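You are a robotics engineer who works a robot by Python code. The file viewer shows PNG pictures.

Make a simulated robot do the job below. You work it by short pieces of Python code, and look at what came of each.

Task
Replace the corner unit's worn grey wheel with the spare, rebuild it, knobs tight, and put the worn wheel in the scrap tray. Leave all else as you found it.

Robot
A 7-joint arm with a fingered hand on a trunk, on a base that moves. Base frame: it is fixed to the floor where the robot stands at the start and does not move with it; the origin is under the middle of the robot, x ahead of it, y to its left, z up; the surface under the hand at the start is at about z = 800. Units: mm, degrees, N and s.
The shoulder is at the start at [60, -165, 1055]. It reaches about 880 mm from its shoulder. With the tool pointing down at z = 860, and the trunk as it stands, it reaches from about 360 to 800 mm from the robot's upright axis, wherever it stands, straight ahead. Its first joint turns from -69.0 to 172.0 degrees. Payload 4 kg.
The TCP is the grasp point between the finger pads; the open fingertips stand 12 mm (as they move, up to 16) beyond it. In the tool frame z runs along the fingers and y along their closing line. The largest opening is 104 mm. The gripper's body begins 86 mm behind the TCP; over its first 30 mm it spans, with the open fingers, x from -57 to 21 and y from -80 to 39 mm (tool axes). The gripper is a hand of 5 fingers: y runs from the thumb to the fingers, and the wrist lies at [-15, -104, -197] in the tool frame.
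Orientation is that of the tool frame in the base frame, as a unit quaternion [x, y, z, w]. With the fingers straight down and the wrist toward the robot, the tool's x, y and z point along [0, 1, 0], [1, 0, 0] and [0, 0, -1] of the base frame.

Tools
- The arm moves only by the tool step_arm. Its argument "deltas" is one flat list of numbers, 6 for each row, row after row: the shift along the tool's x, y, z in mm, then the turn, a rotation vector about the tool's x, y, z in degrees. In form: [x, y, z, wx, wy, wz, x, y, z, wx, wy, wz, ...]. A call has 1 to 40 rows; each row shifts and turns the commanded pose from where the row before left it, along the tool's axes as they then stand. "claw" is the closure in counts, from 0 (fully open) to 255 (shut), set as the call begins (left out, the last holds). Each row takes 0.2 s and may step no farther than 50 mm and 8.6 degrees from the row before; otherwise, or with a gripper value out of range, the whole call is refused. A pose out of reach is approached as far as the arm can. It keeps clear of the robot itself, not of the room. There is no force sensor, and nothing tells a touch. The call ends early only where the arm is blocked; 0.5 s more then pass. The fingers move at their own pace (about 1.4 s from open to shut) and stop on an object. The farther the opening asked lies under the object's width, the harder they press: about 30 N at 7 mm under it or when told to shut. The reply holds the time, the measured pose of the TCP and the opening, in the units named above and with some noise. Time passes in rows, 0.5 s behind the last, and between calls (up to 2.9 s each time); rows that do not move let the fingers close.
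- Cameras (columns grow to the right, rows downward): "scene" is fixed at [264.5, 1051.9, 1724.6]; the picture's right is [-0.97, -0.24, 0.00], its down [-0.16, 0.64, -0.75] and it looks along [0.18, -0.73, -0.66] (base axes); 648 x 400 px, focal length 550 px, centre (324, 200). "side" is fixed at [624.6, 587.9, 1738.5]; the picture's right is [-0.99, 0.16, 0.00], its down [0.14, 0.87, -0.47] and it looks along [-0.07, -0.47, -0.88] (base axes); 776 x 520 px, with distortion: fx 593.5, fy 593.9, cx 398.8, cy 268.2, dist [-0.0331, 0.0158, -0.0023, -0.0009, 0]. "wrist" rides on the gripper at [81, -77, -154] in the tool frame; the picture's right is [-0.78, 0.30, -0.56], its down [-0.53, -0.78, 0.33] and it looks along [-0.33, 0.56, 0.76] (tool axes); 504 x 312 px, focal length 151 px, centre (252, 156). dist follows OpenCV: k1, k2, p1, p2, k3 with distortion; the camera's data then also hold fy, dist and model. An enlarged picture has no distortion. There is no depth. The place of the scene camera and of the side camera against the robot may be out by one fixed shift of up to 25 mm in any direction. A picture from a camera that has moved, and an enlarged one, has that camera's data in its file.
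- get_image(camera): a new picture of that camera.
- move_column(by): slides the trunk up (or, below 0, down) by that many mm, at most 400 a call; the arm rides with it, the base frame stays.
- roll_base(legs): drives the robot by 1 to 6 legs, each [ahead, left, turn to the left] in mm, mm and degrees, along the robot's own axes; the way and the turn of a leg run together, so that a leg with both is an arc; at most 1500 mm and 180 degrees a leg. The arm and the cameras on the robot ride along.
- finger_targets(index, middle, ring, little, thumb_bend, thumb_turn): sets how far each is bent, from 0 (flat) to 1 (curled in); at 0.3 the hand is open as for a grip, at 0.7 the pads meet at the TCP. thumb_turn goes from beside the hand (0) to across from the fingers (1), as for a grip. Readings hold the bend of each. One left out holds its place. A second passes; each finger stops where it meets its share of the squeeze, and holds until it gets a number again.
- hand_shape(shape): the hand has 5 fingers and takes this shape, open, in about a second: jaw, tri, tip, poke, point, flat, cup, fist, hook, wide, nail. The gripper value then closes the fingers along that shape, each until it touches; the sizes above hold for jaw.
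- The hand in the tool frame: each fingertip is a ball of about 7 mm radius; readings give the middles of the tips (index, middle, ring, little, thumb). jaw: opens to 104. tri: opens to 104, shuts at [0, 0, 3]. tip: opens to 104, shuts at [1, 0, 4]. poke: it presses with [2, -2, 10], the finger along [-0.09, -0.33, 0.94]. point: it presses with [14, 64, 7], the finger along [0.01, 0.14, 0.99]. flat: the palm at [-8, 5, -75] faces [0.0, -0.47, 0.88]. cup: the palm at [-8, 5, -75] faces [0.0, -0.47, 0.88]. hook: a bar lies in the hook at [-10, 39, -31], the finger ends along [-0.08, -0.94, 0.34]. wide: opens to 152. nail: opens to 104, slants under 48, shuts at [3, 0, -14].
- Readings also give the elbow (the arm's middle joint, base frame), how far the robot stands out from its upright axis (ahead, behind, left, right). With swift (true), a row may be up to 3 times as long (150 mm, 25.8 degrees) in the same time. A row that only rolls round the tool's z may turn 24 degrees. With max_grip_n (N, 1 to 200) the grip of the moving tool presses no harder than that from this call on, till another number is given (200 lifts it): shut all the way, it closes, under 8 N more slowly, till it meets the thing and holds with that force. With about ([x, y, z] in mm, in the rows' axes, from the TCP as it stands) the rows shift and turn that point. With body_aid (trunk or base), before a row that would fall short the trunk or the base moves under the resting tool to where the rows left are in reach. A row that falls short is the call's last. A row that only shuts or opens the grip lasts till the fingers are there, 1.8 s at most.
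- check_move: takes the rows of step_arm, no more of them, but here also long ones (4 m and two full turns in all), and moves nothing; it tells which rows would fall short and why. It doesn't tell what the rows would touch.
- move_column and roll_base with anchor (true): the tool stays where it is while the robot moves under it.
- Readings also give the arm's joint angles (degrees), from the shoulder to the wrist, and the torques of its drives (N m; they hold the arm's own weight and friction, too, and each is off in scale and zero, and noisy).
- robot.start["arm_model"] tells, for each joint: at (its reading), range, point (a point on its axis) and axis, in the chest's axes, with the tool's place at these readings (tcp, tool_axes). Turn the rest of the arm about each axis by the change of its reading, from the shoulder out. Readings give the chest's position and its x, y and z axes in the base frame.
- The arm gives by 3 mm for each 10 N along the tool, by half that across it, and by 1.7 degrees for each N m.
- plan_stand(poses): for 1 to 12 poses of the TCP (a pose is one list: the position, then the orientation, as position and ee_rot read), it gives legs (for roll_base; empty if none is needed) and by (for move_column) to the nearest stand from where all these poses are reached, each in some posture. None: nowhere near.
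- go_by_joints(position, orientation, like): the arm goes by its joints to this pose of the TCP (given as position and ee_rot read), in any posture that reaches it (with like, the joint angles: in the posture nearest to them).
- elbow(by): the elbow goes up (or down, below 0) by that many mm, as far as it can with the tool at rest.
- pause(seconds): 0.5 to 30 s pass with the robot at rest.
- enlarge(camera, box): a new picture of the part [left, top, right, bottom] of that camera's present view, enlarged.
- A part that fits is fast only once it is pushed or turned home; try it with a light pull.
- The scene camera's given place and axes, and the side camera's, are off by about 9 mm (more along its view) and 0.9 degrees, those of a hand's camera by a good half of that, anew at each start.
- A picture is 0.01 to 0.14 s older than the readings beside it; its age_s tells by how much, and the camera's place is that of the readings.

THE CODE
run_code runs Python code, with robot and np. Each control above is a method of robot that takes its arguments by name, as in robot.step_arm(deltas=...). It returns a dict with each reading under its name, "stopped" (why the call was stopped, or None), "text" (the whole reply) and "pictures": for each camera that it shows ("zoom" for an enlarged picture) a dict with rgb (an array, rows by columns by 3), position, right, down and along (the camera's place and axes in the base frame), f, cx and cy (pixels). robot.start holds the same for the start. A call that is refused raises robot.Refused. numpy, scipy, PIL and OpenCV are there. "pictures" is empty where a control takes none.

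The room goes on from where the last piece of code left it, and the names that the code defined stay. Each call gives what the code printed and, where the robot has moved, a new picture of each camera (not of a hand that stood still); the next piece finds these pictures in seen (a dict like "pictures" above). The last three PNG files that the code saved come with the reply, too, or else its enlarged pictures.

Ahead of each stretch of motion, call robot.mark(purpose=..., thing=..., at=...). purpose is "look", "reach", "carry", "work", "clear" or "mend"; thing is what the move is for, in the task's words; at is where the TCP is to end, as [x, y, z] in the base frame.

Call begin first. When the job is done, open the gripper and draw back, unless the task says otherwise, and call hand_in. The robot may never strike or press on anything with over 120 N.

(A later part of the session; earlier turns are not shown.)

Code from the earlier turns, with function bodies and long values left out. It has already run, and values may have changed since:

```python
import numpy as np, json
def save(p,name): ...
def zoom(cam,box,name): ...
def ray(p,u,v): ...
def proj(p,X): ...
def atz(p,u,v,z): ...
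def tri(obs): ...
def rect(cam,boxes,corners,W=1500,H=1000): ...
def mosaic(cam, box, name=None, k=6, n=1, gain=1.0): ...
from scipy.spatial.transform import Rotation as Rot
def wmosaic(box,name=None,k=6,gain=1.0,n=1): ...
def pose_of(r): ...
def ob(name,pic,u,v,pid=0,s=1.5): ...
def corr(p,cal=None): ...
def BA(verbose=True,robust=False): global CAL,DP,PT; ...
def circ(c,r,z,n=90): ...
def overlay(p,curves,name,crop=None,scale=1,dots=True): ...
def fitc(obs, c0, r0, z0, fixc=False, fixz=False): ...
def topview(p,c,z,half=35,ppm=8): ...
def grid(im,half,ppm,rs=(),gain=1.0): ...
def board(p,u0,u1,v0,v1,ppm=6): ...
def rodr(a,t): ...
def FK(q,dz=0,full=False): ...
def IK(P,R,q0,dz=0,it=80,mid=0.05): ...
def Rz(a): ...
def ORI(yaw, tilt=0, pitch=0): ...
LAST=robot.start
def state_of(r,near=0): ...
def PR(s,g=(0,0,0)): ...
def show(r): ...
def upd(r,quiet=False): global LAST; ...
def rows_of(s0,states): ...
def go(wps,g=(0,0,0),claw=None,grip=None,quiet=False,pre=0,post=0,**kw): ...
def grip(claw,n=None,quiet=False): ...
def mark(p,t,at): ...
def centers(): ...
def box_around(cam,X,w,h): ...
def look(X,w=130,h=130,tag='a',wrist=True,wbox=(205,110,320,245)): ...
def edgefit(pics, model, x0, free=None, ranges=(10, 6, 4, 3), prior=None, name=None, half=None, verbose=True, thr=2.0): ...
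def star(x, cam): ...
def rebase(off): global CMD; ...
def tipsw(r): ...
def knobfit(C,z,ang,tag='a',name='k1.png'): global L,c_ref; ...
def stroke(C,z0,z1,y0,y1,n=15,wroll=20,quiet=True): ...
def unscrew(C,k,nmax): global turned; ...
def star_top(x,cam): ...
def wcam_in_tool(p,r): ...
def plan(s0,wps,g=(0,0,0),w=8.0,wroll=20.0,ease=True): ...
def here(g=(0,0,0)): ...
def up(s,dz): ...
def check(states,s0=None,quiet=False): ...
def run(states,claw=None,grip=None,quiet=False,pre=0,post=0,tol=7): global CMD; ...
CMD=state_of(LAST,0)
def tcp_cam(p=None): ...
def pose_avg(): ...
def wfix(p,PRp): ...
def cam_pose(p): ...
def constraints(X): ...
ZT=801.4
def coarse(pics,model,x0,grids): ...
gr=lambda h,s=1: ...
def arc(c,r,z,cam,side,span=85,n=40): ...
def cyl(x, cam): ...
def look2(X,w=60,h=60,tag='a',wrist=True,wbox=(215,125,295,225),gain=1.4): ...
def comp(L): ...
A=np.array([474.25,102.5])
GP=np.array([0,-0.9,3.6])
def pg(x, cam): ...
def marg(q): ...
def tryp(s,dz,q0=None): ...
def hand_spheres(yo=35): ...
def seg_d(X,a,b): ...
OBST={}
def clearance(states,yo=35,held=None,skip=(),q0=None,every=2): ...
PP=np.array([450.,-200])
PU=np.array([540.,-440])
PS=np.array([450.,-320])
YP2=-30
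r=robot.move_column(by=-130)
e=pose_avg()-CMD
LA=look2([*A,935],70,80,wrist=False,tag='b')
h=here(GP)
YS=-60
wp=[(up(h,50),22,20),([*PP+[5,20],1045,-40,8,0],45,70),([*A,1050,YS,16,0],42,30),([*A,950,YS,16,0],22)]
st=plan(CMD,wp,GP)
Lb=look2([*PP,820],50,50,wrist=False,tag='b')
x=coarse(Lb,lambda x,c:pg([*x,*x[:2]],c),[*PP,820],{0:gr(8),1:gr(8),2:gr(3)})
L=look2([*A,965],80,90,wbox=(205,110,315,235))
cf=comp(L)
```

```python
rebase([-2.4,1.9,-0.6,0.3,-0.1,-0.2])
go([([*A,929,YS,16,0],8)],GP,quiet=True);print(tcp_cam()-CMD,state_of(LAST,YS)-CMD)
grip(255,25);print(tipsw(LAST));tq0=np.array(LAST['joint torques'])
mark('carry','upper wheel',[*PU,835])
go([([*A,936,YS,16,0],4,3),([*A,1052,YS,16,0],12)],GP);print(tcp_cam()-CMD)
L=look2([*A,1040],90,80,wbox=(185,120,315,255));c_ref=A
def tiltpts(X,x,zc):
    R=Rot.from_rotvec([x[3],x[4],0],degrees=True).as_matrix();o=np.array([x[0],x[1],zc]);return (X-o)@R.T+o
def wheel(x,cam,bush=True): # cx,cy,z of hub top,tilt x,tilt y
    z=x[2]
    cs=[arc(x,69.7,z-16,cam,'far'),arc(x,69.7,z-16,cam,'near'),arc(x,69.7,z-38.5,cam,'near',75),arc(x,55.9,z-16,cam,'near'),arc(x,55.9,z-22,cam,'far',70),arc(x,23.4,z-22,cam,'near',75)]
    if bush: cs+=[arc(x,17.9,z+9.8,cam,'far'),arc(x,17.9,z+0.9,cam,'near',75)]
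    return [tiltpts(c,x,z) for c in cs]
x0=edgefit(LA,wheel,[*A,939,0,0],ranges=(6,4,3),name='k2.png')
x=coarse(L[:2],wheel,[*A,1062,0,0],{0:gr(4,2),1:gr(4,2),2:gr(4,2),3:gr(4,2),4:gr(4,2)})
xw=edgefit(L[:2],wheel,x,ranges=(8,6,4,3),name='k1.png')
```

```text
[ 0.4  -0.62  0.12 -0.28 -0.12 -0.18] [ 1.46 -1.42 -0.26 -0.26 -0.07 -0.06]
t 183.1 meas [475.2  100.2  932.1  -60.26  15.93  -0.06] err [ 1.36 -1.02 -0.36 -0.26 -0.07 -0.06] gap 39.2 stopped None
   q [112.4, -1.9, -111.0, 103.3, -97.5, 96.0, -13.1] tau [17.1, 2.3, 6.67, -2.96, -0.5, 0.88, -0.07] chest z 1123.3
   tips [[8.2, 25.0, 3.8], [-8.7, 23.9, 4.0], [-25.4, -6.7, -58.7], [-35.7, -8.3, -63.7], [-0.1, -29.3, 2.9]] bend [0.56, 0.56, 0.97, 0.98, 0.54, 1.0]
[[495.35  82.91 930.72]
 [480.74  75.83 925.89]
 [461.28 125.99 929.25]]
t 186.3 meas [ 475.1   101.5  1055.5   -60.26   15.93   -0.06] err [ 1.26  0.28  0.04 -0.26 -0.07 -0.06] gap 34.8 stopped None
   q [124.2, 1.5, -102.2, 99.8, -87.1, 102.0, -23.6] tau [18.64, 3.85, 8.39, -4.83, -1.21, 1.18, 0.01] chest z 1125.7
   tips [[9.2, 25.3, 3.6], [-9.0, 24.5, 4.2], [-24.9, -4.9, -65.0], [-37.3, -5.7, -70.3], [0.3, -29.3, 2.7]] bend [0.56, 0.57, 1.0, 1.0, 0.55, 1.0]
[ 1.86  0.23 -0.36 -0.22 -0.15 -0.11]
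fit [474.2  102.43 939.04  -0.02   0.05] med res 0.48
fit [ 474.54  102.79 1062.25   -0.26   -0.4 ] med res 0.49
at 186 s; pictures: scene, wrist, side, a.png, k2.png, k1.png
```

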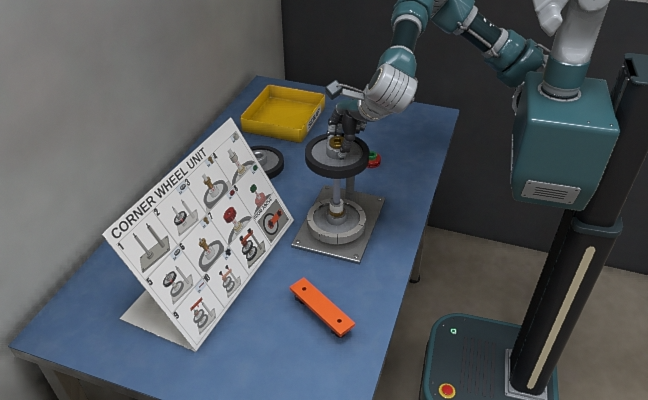

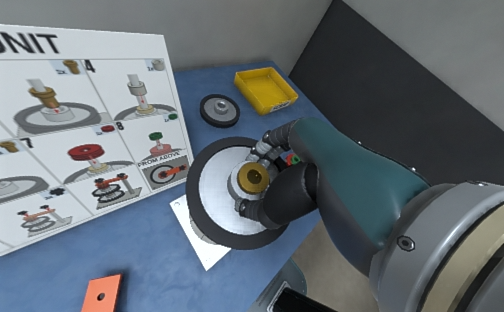

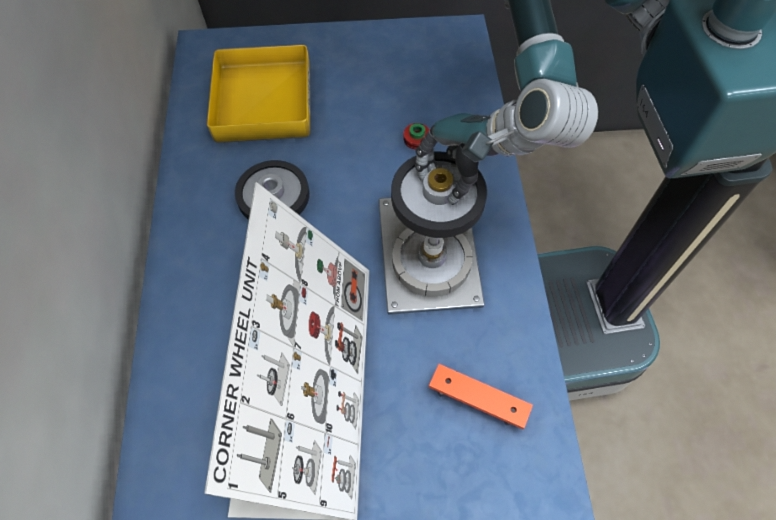

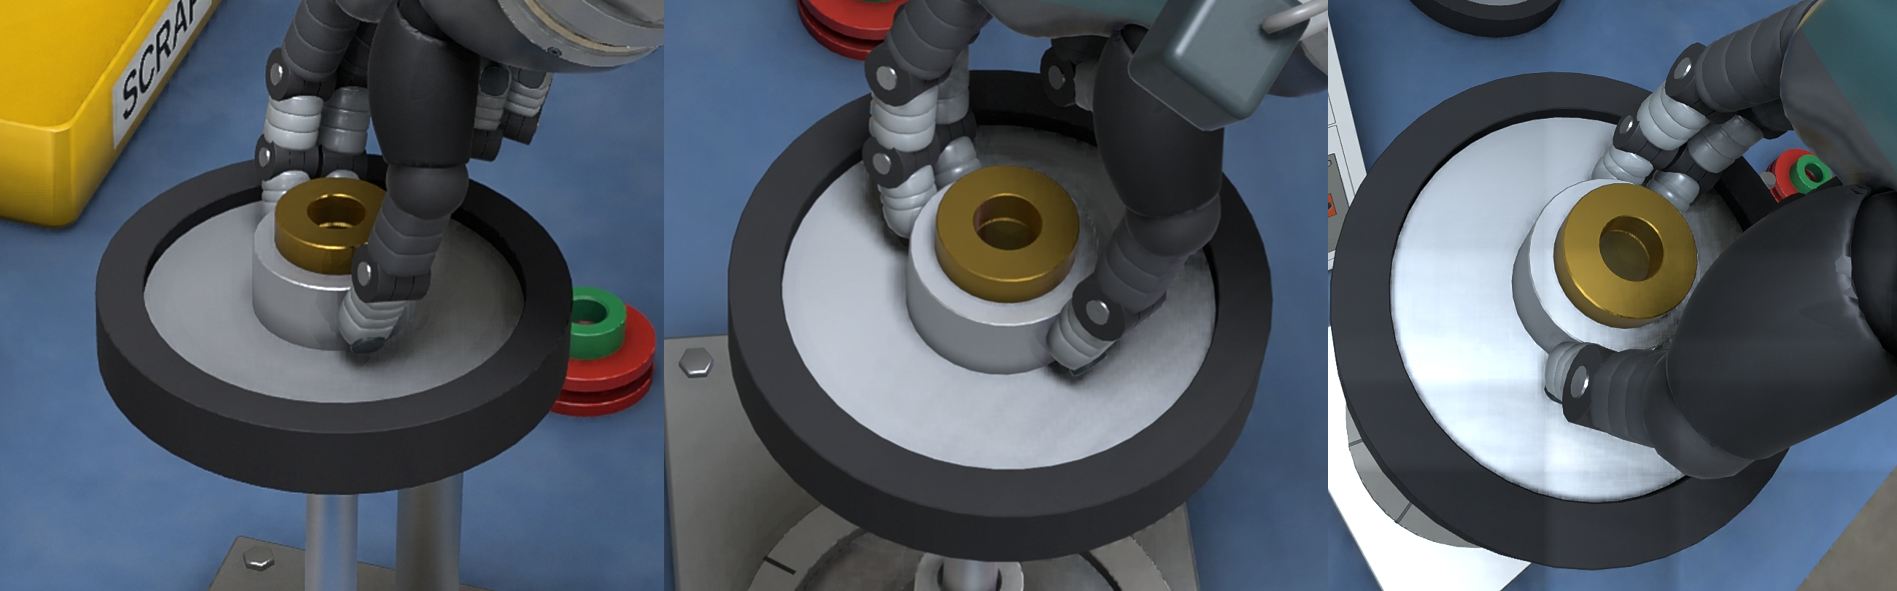

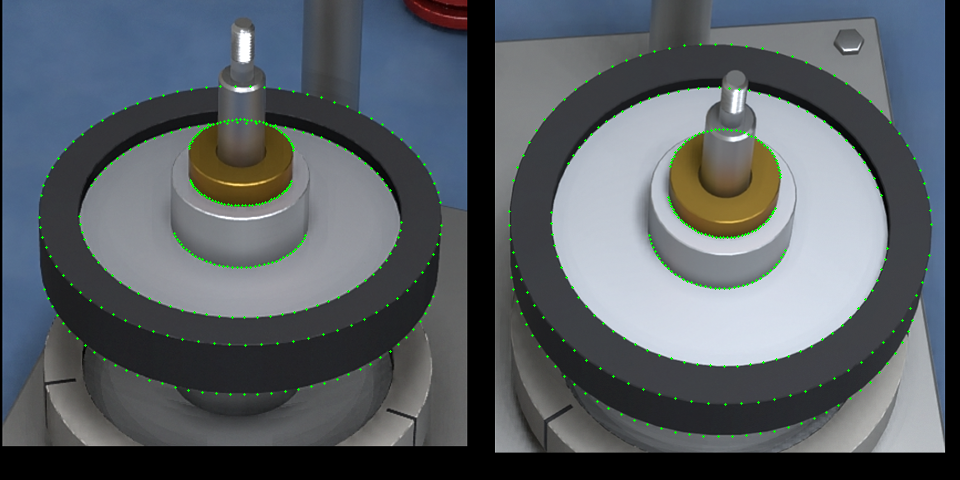

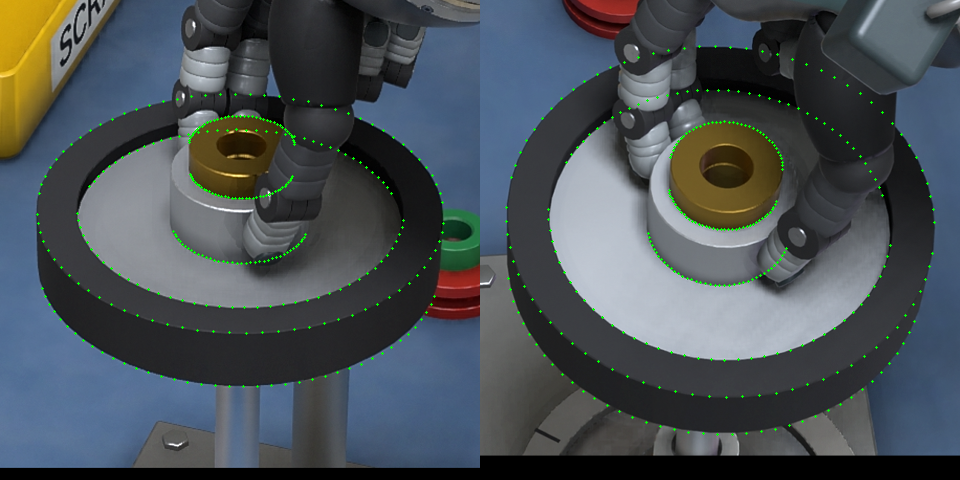

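```python
PU=np.array([520.,-440]);YU=-45;WUP_TOP=CMD.copy()
wp=[([478,70,1072,YS+1,16,0],25,25),([*PU+[-8,110],1060,YU,16,0],42,110),([*PU,930,YU,16,0],40,50),([*PU,850,YU,16,0],30,8),([*PU,ZT+30-0.5,YU,16,0],5)]
st=plan(CMD,wp,GP);print(clearance(st,28,skip=('table',)));run(st);print(tcp_cam()-CMD,LAST['elbow'])
L=look2([*PU,835],80,70,wbox=(185,120,315,255));c_ref=PU
x=coarse(L[:2],wheel,[*PU,842,0,0],{0:gr(6,1.5),1:gr(6,1.5),2:gr(4,2)})
xw=edgefit(L[:2],wheel,x,ranges=(8,6,4,3),name='k1.png')
LA=look2([*A,880],75,85,wrist=False,tag='b');c_ref=A
xl=edgefit(LA,wheel,[*A,869,0,0],ranges=(8,6,4,3))
xs=edgefit(LA,cyl,[*A,899,16,19],ranges=(8,6,4,3),name='k2.png')
```

```text
({'post': (57.9, 4, 14), 'shaft': (48.2, 0, 14)}, 20)
t 191.5 meas [ 518.6  -442.2   835.7   -45.26   16.03   -0.01] err [-1.33 -0.86  1.34 -0.26  0.03 -0.01] gap 34.4 stopped None
   q [106.9, 85.3, -125.7, 106.2, -132.7, 48.4, -88.1] tau [13.15, -4.83, 11.3, -0.16, -0.83, -0.66, 0.03] chest z 1125.1
   tips [[9.2, 25.3, 3.6], [-10.1, 24.3, 3.9], [-24.8, -4.4, -65.0], [-36.7, -4.8, -69.6], [0.2, -29.6, 3.0]] bend [0.56, 0.57, 1.0, 1.0, 0.55, 1.0]
[ 1.19  1.02  0.77 -0.16  0.04  0.01] [104.6, -503.8, 1123.9]
fit [ 519.03 -437.74  842.58    0.17   -0.44] med res 0.47
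fit [474.05 102.49 869.39   0.03   0.01] med res 0.48
fit [474.08 102.63 899.17  15.9   19.1 ] med res 0.04
at 192 s; pictures: scene, wrist, side, k1.png, b.png, k2.png
```

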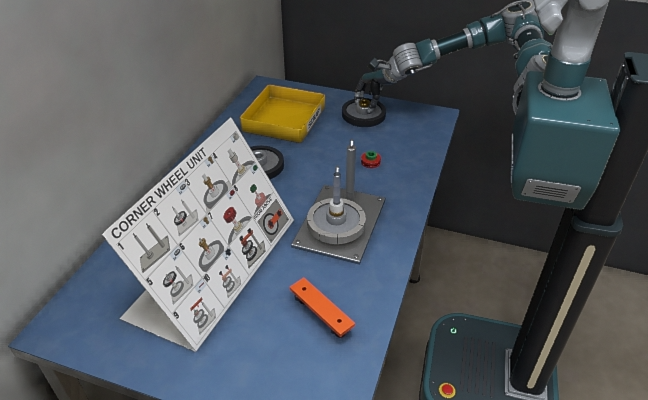

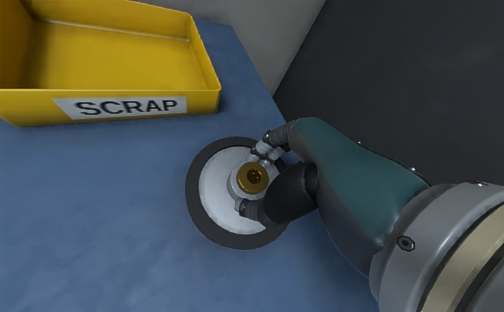

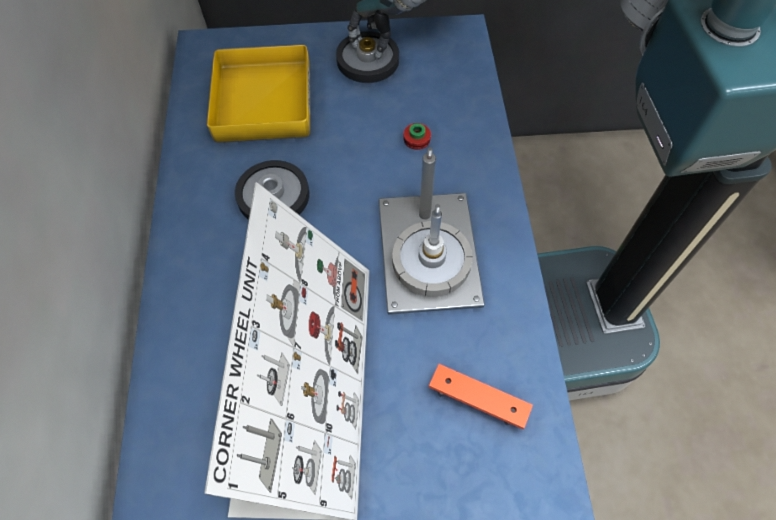

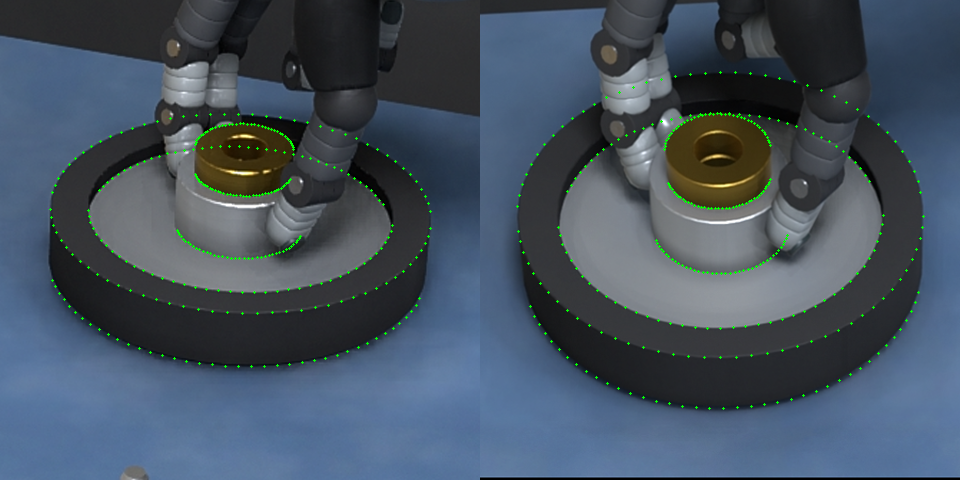

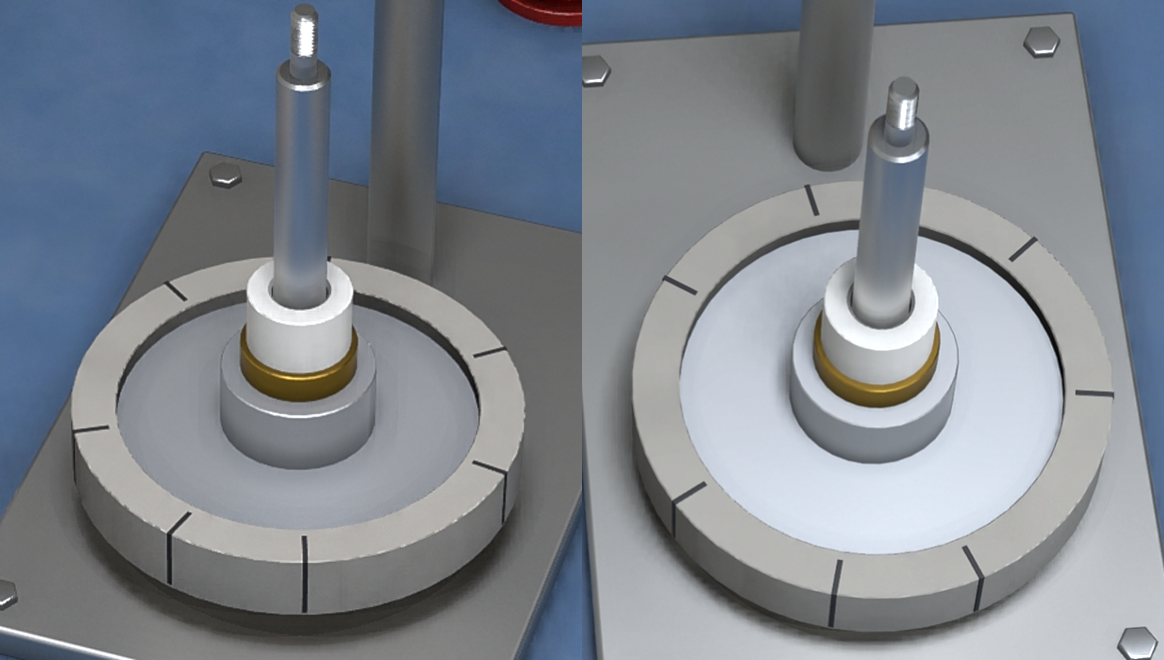

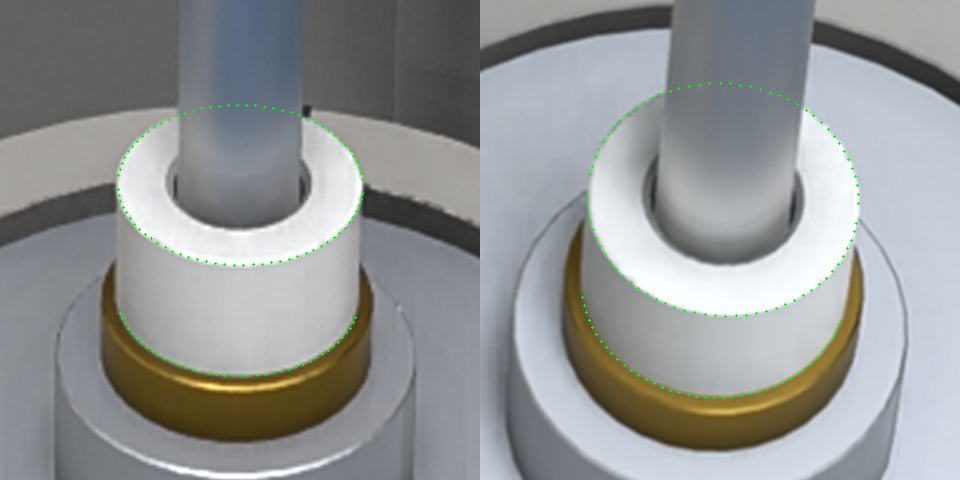

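```python
A=np.array([474.2,102.5])
go([(up(CMD,-1.6),3)],ease=False,claw=255,grip=8,quiet=True);USET=CMD.copy()
mark('clear','upper wheel',up(CMD,60));grip(100,quiet=True)
OBST['upper']=(*PU,70,826);OBST['upperhub']=(*PU,24,852)
h=here(GP)
wp=[(up(h,55),22,20),([*PU+[-8,130],1045,-50,19,0],45,110),([*A,1050,YS,23,0],42,30),([*A,915,YS,23,0],24)]
st=plan(CMD,wp,GP);print(clearance(st,39,skip=('table',)))
mark('reach','white spacer',[*A,895]);run(st);print(tcp_cam()-CMD,LAST['elbow'])
Lb=look2([*PU,835],80,60,wrist=False,tag='b');c_ref=PU
xu=edgefit(Lb,wheel,coarse(Lb,wheel,[*PU,841,0,0],{0:gr(6,1.5),1:gr(6,1.5)}),ranges=(8,6,4,3))
L=look2([*A,945],80,90,wbox=(205,110,315,235))
def ballfit(L,X0,r=7.0,which=None,name=None):
    # silhouette of a fingertip ball (lower part)
    def model(x,cam):
        d=x-cam;d/=np.linalg.norm(d);e1=np.array([0,0,-1.])-d*(-d[2]);e1/=np.linalg.norm(e1);e2=np.cross(d,e1)
        a=np.radians(np.linspace(-80,80,30));return [x+r*(np.cos(a)[:,None]*e1+np.sin(a)[:,None]*e2)]
    return edgefit(L,model,coarse(L,model,X0,{0:gr(3),1:gr(3),2:gr(2)}),ranges=(4,3,2),name=name,verbose=False)
tw=tipsw(LAST);print(tw);print(ballfit(L[:2],tw[0],name='k1.png')-tw[0])
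```

```text
({'post': (32.5, 21, 26), 'shaft': (14.3, 23, 8), 'upper': (14.8, 1, 24), 'upperhub': (7.1, 1, 14)}, 16)
t 199.7 meas [476.1  100.1  917.7  -60.09  23.16   0.02] err [ 2.67 -0.92 -0.61 -0.09  0.16  0.02] gap 62.8 stopped None
   q [110.1, -1.0, -112.4, 108.0, -105.4, 95.3, -4.5] tau [16.16, 2.57, 6.68, -1.51, -0.48, 0.64, -0.1] chest z 1125.4
   tips [[8.1, 38.2, 4.4], [-9.3, 38.8, 3.8], [-25.3, -6.7, -56.4], [-35.7, -8.7, -61.8], [-0.1, -40.1, 2.3]] bend [0.46, 0.46, 0.95, 0.96, 0.46, 0.99]
[ 2.73 -0.67  0.15 -0.2   0.08  0.02] [379.8, -140.6, 1236.5]
fit [ 519.13 -437.69  842.12   -0.07   -0.04] med res 0.47
[[503.11  71.57 916.83]
 [489.34  62.95 910.54]
 [456.8  135.26 915.56]]
[-0.54  0.97  5.88]
at 200 s; pictures: scene, wrist, side, b.png, a.png, k1.png
```

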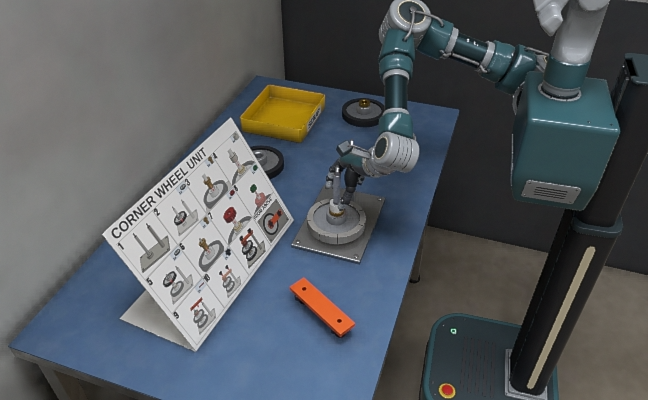

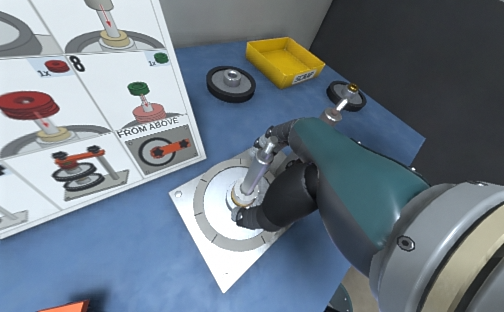

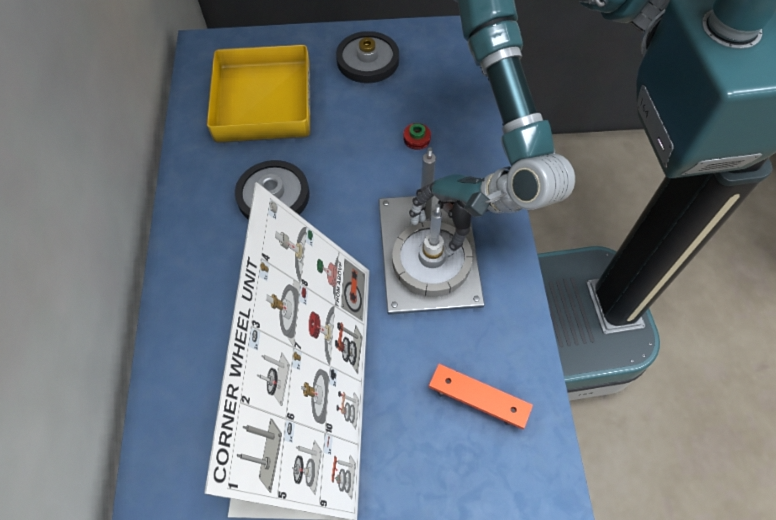

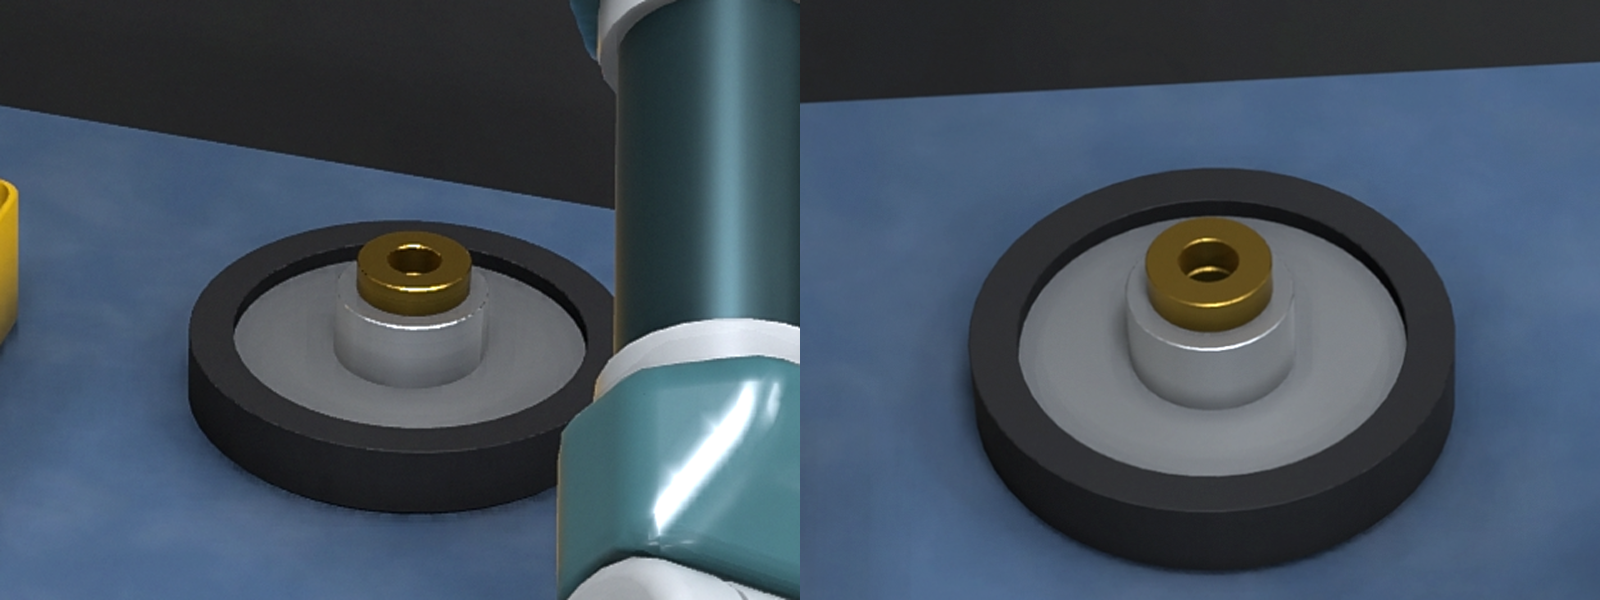

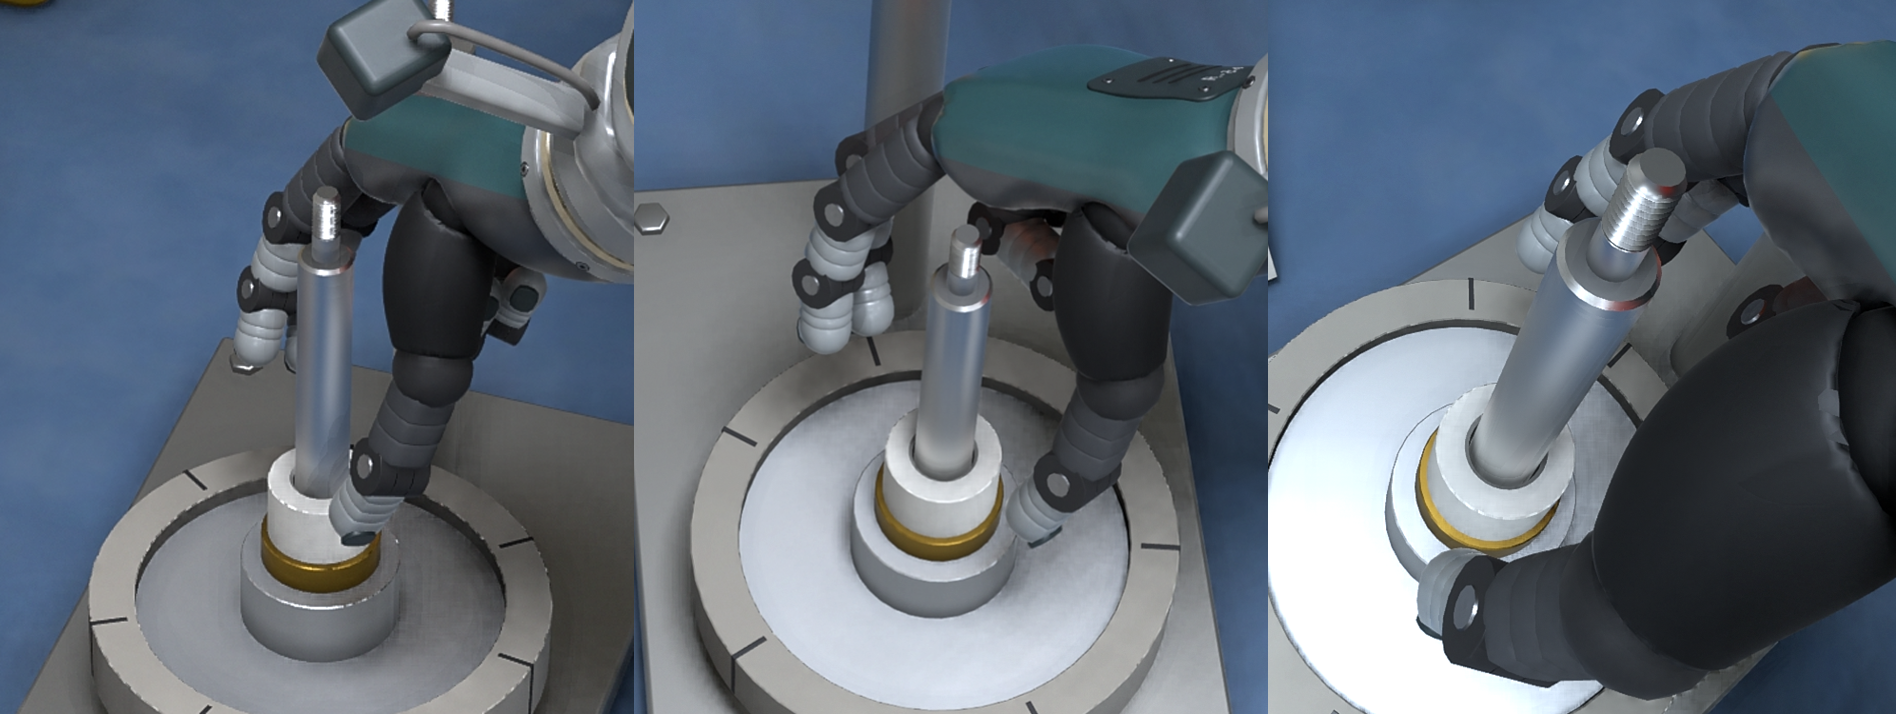

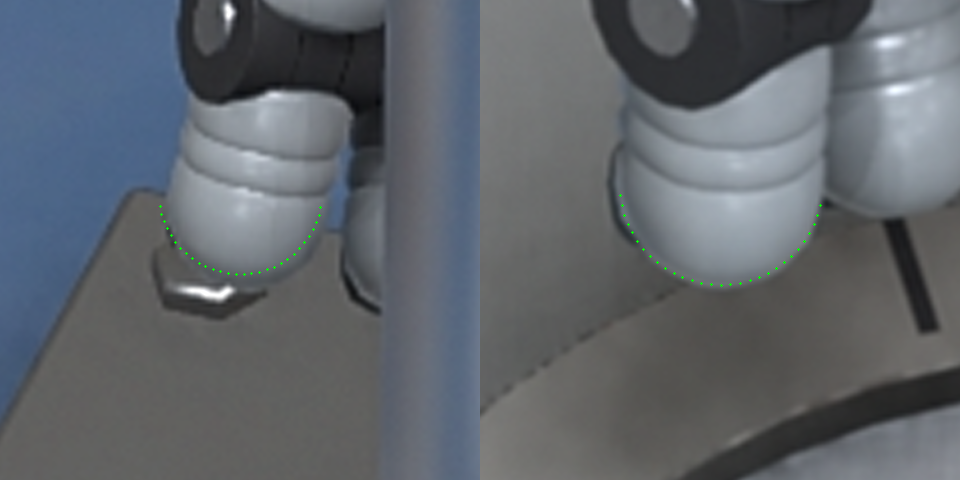

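```python
cf=comp(L)
a=tri([cf(258,346),cf(825,331)]);b=tri([cf(354,518),cf(1032,517)]);print(a,b);tw=tipsw(LAST)
d=((a[0]-tw[0])+(b[0]-tw[2]))/2;print(d);e=state_of(LAST,YS)-CMD;print(e[:3]+d)
```

```text
(array([502.15,  70.95, 918.47]), [0.1, 0.1]) (array([457.03, 135.09, 915.2 ]), [0.0, 0.0])
[-0.36 -0.4   0.64]
[ 2.3  -1.31  0.03]
at 200 s; pictures: none, as the robot has not moved
```

```python
rebase([2.2,-1.2,0,-0.1,0.1,0])
go([([*A,891.6,YS,23,0],8)],GP,claw=130,quiet=True);print(tcp_cam()-CMD,state_of(LAST,YS)-CMD)
grip(255,10);print(tipsw(LAST))
mark('carry','white spacer',[*PS,817])
go([([*A,898,YS,23,0],4,3),([*A,1030,YS,23,0],14)],GP);print(tcp_cam()-CMD)
L=look2([*A,1025],55,55);c_ref=A
def tcyl(x,cam): # cx,cy,ztop,tilt x,tilt y,r,h
    return [tiltpts(c,x,x[2]) for c in [arc(x,x[5],x[2],cam,'far'),arc(x,x[5],x[2],cam,'near'),arc(x,x[5],x[2]-x[6],cam,'near',75),arc(x,9.6,x[2],cam,'far'),arc(x,9.6,x[2],cam,'near')]]
x=coarse(L[:2],tcyl,[*A,1037.6,0,0,15.9,19.3],{0:gr(4,1),1:gr(4,1),2:gr(3,1.5)})
xs=edgefit(L[:2],tcyl,x,free=[0,1,2,3,4],ranges=(6,4,3),name='k1.png')
```

```text
[-0.46 -0.88 -0.64 -0.18 -0.02 -0.04] [ 0.37 -1.52 -1.91 -0.08 -0.09 -0.03]
t 202.7 meas [473.9   99.5  893.3  -60.06  23.18   0.01] err [ 0.47 -1.52 -1.61 -0.06  0.18  0.01] gap 24.4 stopped None
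   q [105.9, -1.4, -113.2, 107.8, -108.9, 96.3, -2.9] tau [16.46, 1.09, 6.66, -1.47, -0.47, 0.89, -0.08] chest z 1126.2
   tips [[8.7, 19.3, 3.8], [-9.5, 17.7, 3.5], [-24.7, -6.8, -56.6], [-36.4, -8.1, -64.1], [-0.3, -22.2, 3.3]] bend [0.6, 0.62, 0.96, 0.97, 0.6, 1.0]
[[491.76  87.52 893.23]
 [476.36  80.49 886.34]
 [463.7  119.25 890.15]]
t 205.8 meas [ 473.6   100.1  1034.6   -60.18   23.14   -0.07] err [ 0.17 -0.92  1.29 -0.18  0.14 -0.07] gap 24.3 stopped None
   q [121.6, 2.6, -102.9, 106.4, -94.3, 100.0, -14.1] tau [15.88, 2.44, 6.64, -3.34, -0.56, 0.71, -0.11] chest z 1124.8
   tips [[8.7, 19.3, 3.8], [-9.5, 17.7, 3.5], [-24.9, -4.4, -66.5], [-37.2, -5.2, -70.9], [0.2, -20.6, 2.6]] bend [0.61, 0.62, 1.0, 1.0, 0.6, 1.0]
[ 0.85  1.25  0.4  -0.22  0.01  0.08]
fit [ 475.61  102.9  1038.97    1.37    0.81   15.9    19.3 ] med res 0.6
at 206 s; pictures: scene, wrist, side, a.png, k1.png
```

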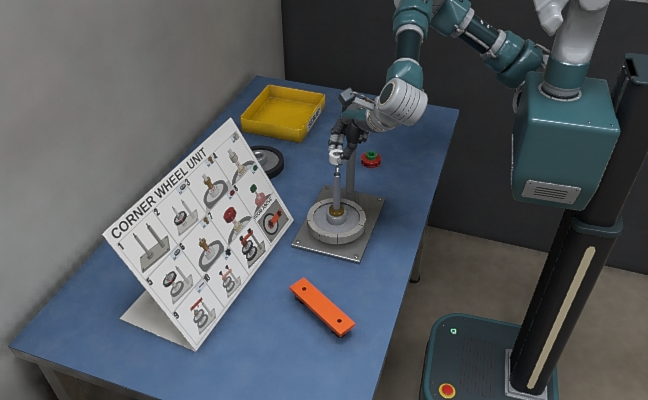

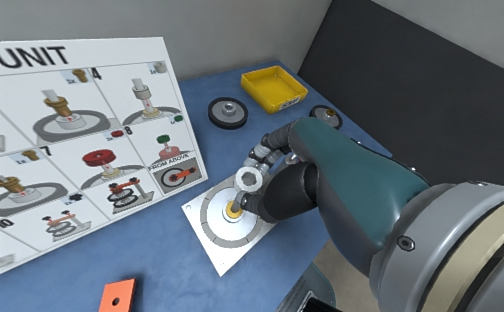

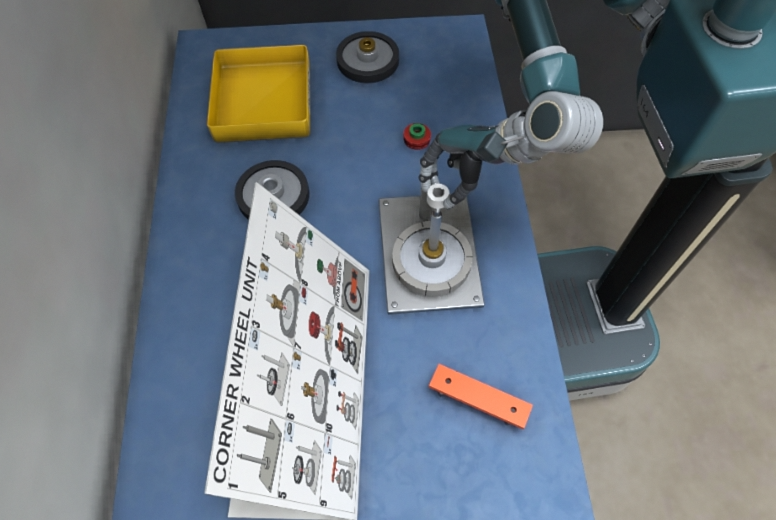

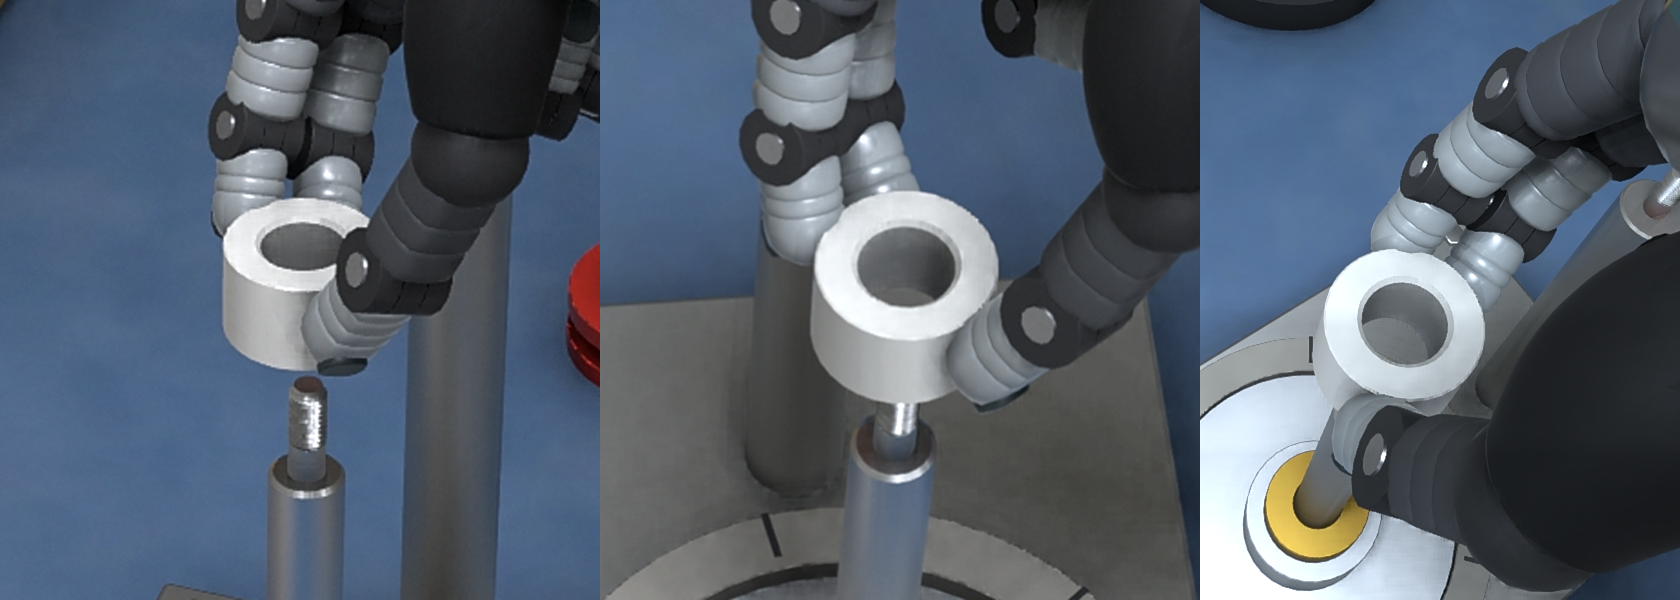

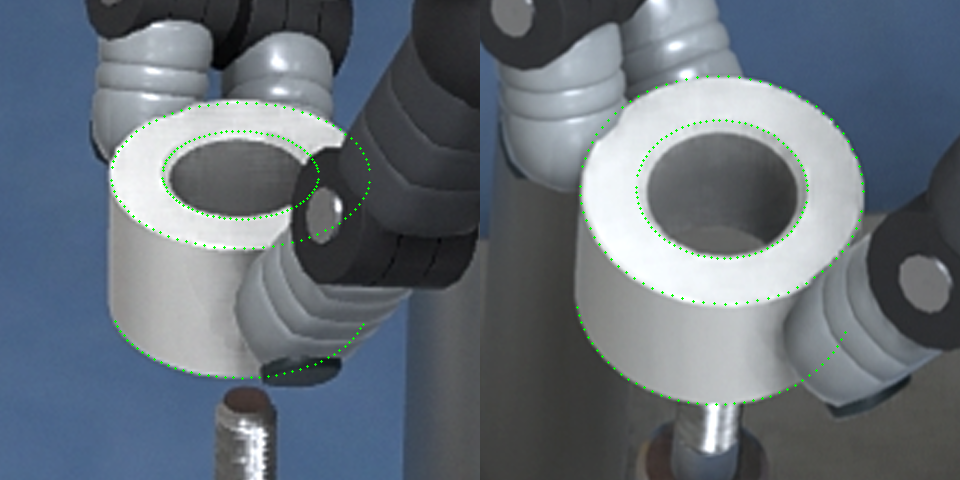

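```python
YSP=-28;PS=np.array([455.,-315])
wp=[([478,70,1052,YS+2,23,0],25,25),([*PS+[0,90],1045,YSP,23,0],42,100),([*PS,930,YSP,23,0],40,50),([*PS,832,YSP,23,0],30,8),([*PS,ZT+11+0.5,YSP,23,0],5)]
st=plan(CMD,wp,GP);print(clearance(st,21,skip=('table',)));run(st);print(tcp_cam()-CMD,LAST['elbow'])
L=look2([*PS,820],55,55);c_ref=PS
x=coarse(L[:2],tcyl,[*PS,822,0,0,15.9,19.3],{0:gr(5,1),1:gr(5,1),2:gr(3,1.5)})
xs=edgefit(L[:2],tcyl,x,free=[0,1,2,3,4],ranges=(6,4,3),name='k1.png')
```

```text
({'post': (39.7, 4, 14), 'shaft': (25.4, 0, 14), 'upper': (21.0, 20, 15), 'upperhub': (58.9, 20, 26)}, 7)
t 210.1 meas [ 455.1  -317.2   817.    -28.15   22.77    0.08] err [-0.03 -0.54  0.79 -0.15 -0.23  0.08] gap 24.6 stopped None
   q [102.0, 91.4, -128.3, 125.0, -146.0, 40.1, -83.0] tau [7.08, -2.53, 7.64, 0.73, -0.47, -0.36, -0.05] chest z 1125.8
   tips [[8.7, 19.3, 3.8], [-9.4, 17.5, 3.8], [-24.9, -4.4, -66.5], [-37.2, -5.2, -70.9], [0.2, -20.6, 2.6]] bend [0.61, 0.62, 1.0, 1.0, 0.6, 1.0]
[-0.94  1.14  1.19 -0.19 -0.22  0.13] [70.1, -505.2, 1111.0]
fit [ 454.8  -312.41  822.89    1.74    0.34   15.9    19.3 ] med res 0.48
at 210 s; pictures: scene, wrist, side, a.png, k1.png
```

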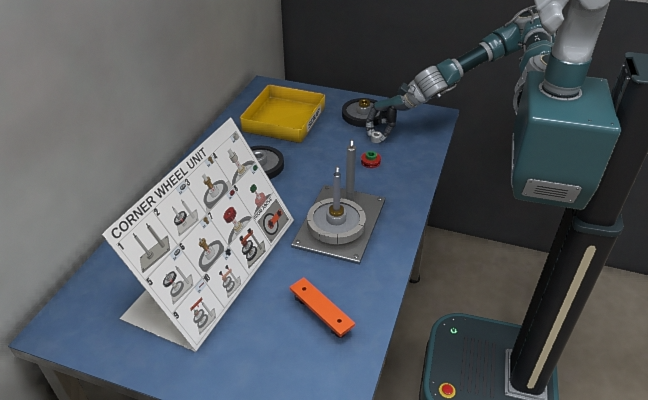

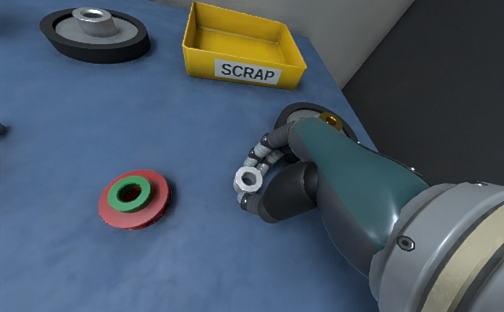

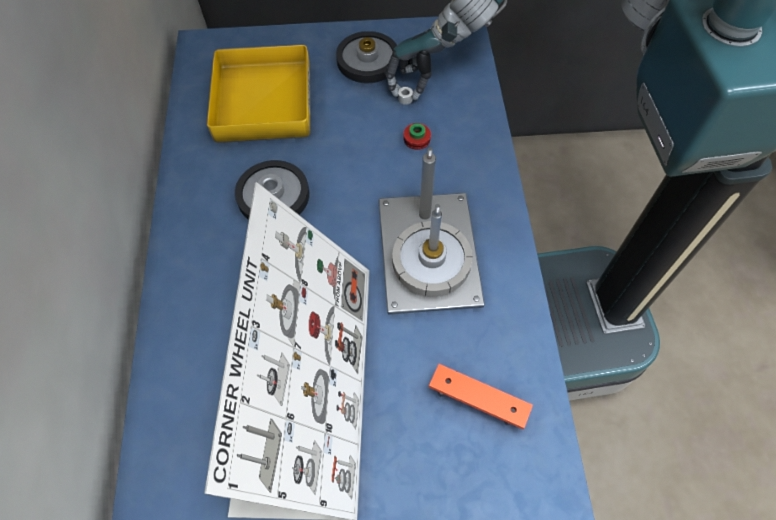

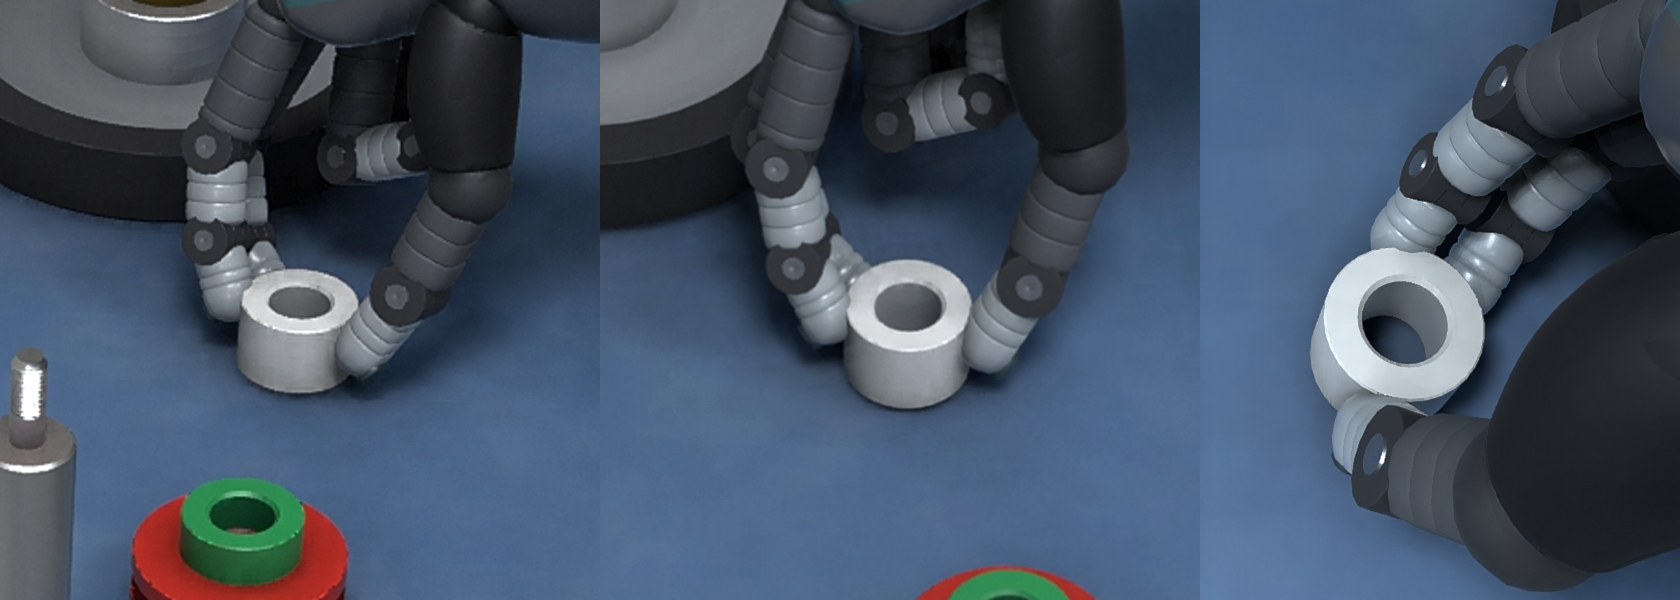

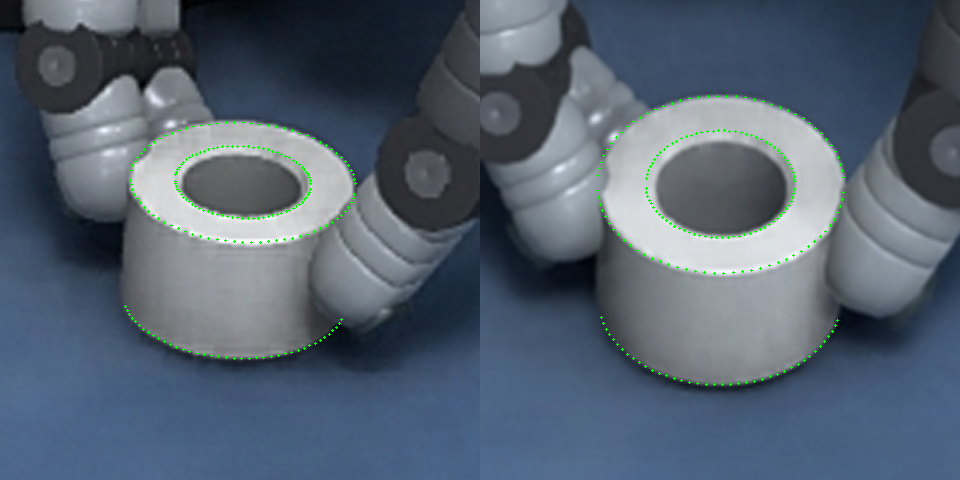

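```python
go([(up(CMD,-1.2),3)],ease=False,claw=255,grip=3,quiet=True);SSET=CMD.copy()
mark('clear','white spacer',up(CMD,60));grip(115,quiet=True)
OBST['spacer']=(*PS,16,822)
h=here(GP)
wp=[(up(h,50),22,20),([*PS+[0,100],1045,-40,23,0],45,100),([*A,1050,YS,23,0],42,30),([*A,885,YS,23,0],26)]
st=plan(CMD,wp,GP);print(clearance(st,39,skip=('table',)))
mark('reach','worn wheel',[*A,863]);run(st,claw=100);print(tcp_cam()-CMD,LAST['elbow'])
Lb=look2([*PS,820],50,50,wrist=False,tag='b');c_ref=PS
xs=edgefit(Lb,tcyl,coarse(Lb,tcyl,[*PS,822,0,0,15.9,19.3],{0:gr(8),1:gr(8)}),free=[0,1,2],ranges=(6,4,3))
L=look2([*A,915],80,90,wbox=(205,110,315,235));print(tipsw(LAST))
```

```text
({'post': (32.5, 19, 26), 'shaft': (10.3, 21, 8), 'upper': (20.2, 1, 25), 'upperhub': (52.6, 1, 26), 'spacer': (18.2, 1, 14)}, 6)
t 217.4 meas [473.9  100.3  886.9  -60.14  22.75   0.26] err [ 0.47 -0.72 -1.41 -0.14 -0.25  0.26] gap 64.2 stopped None
   q [106.2, -1.6, -114.0, 107.5, -108.7, 95.1, -3.1] tau [16.64, 1.26, 6.92, -1.86, -0.48, 0.77, -0.12] chest z 1123.7
   tips [[8.3, 37.9, 3.2], [-8.8, 38.8, 3.5], [-24.3, -7.4, -55.7], [-35.3, -8.1, -62.3], [-0.8, -39.5, 2.4]] bend [0.46, 0.46, 0.95, 0.96, 0.45, 1.0]
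[ 1.55 -0.58 -0.37 -0.25 -0.18  0.26] [389.8, -137.2, 1208.7]
fit [ 454.49 -311.54  821.73    0.      0.     15.9    19.3 ] med res 0.45
[[500.53  71.91 887.  ]
 [487.41  63.33 880.1 ]
 [454.33 134.62 884.54]]
at 217 s; pictures: scene, wrist, side, b.png, a.png
```

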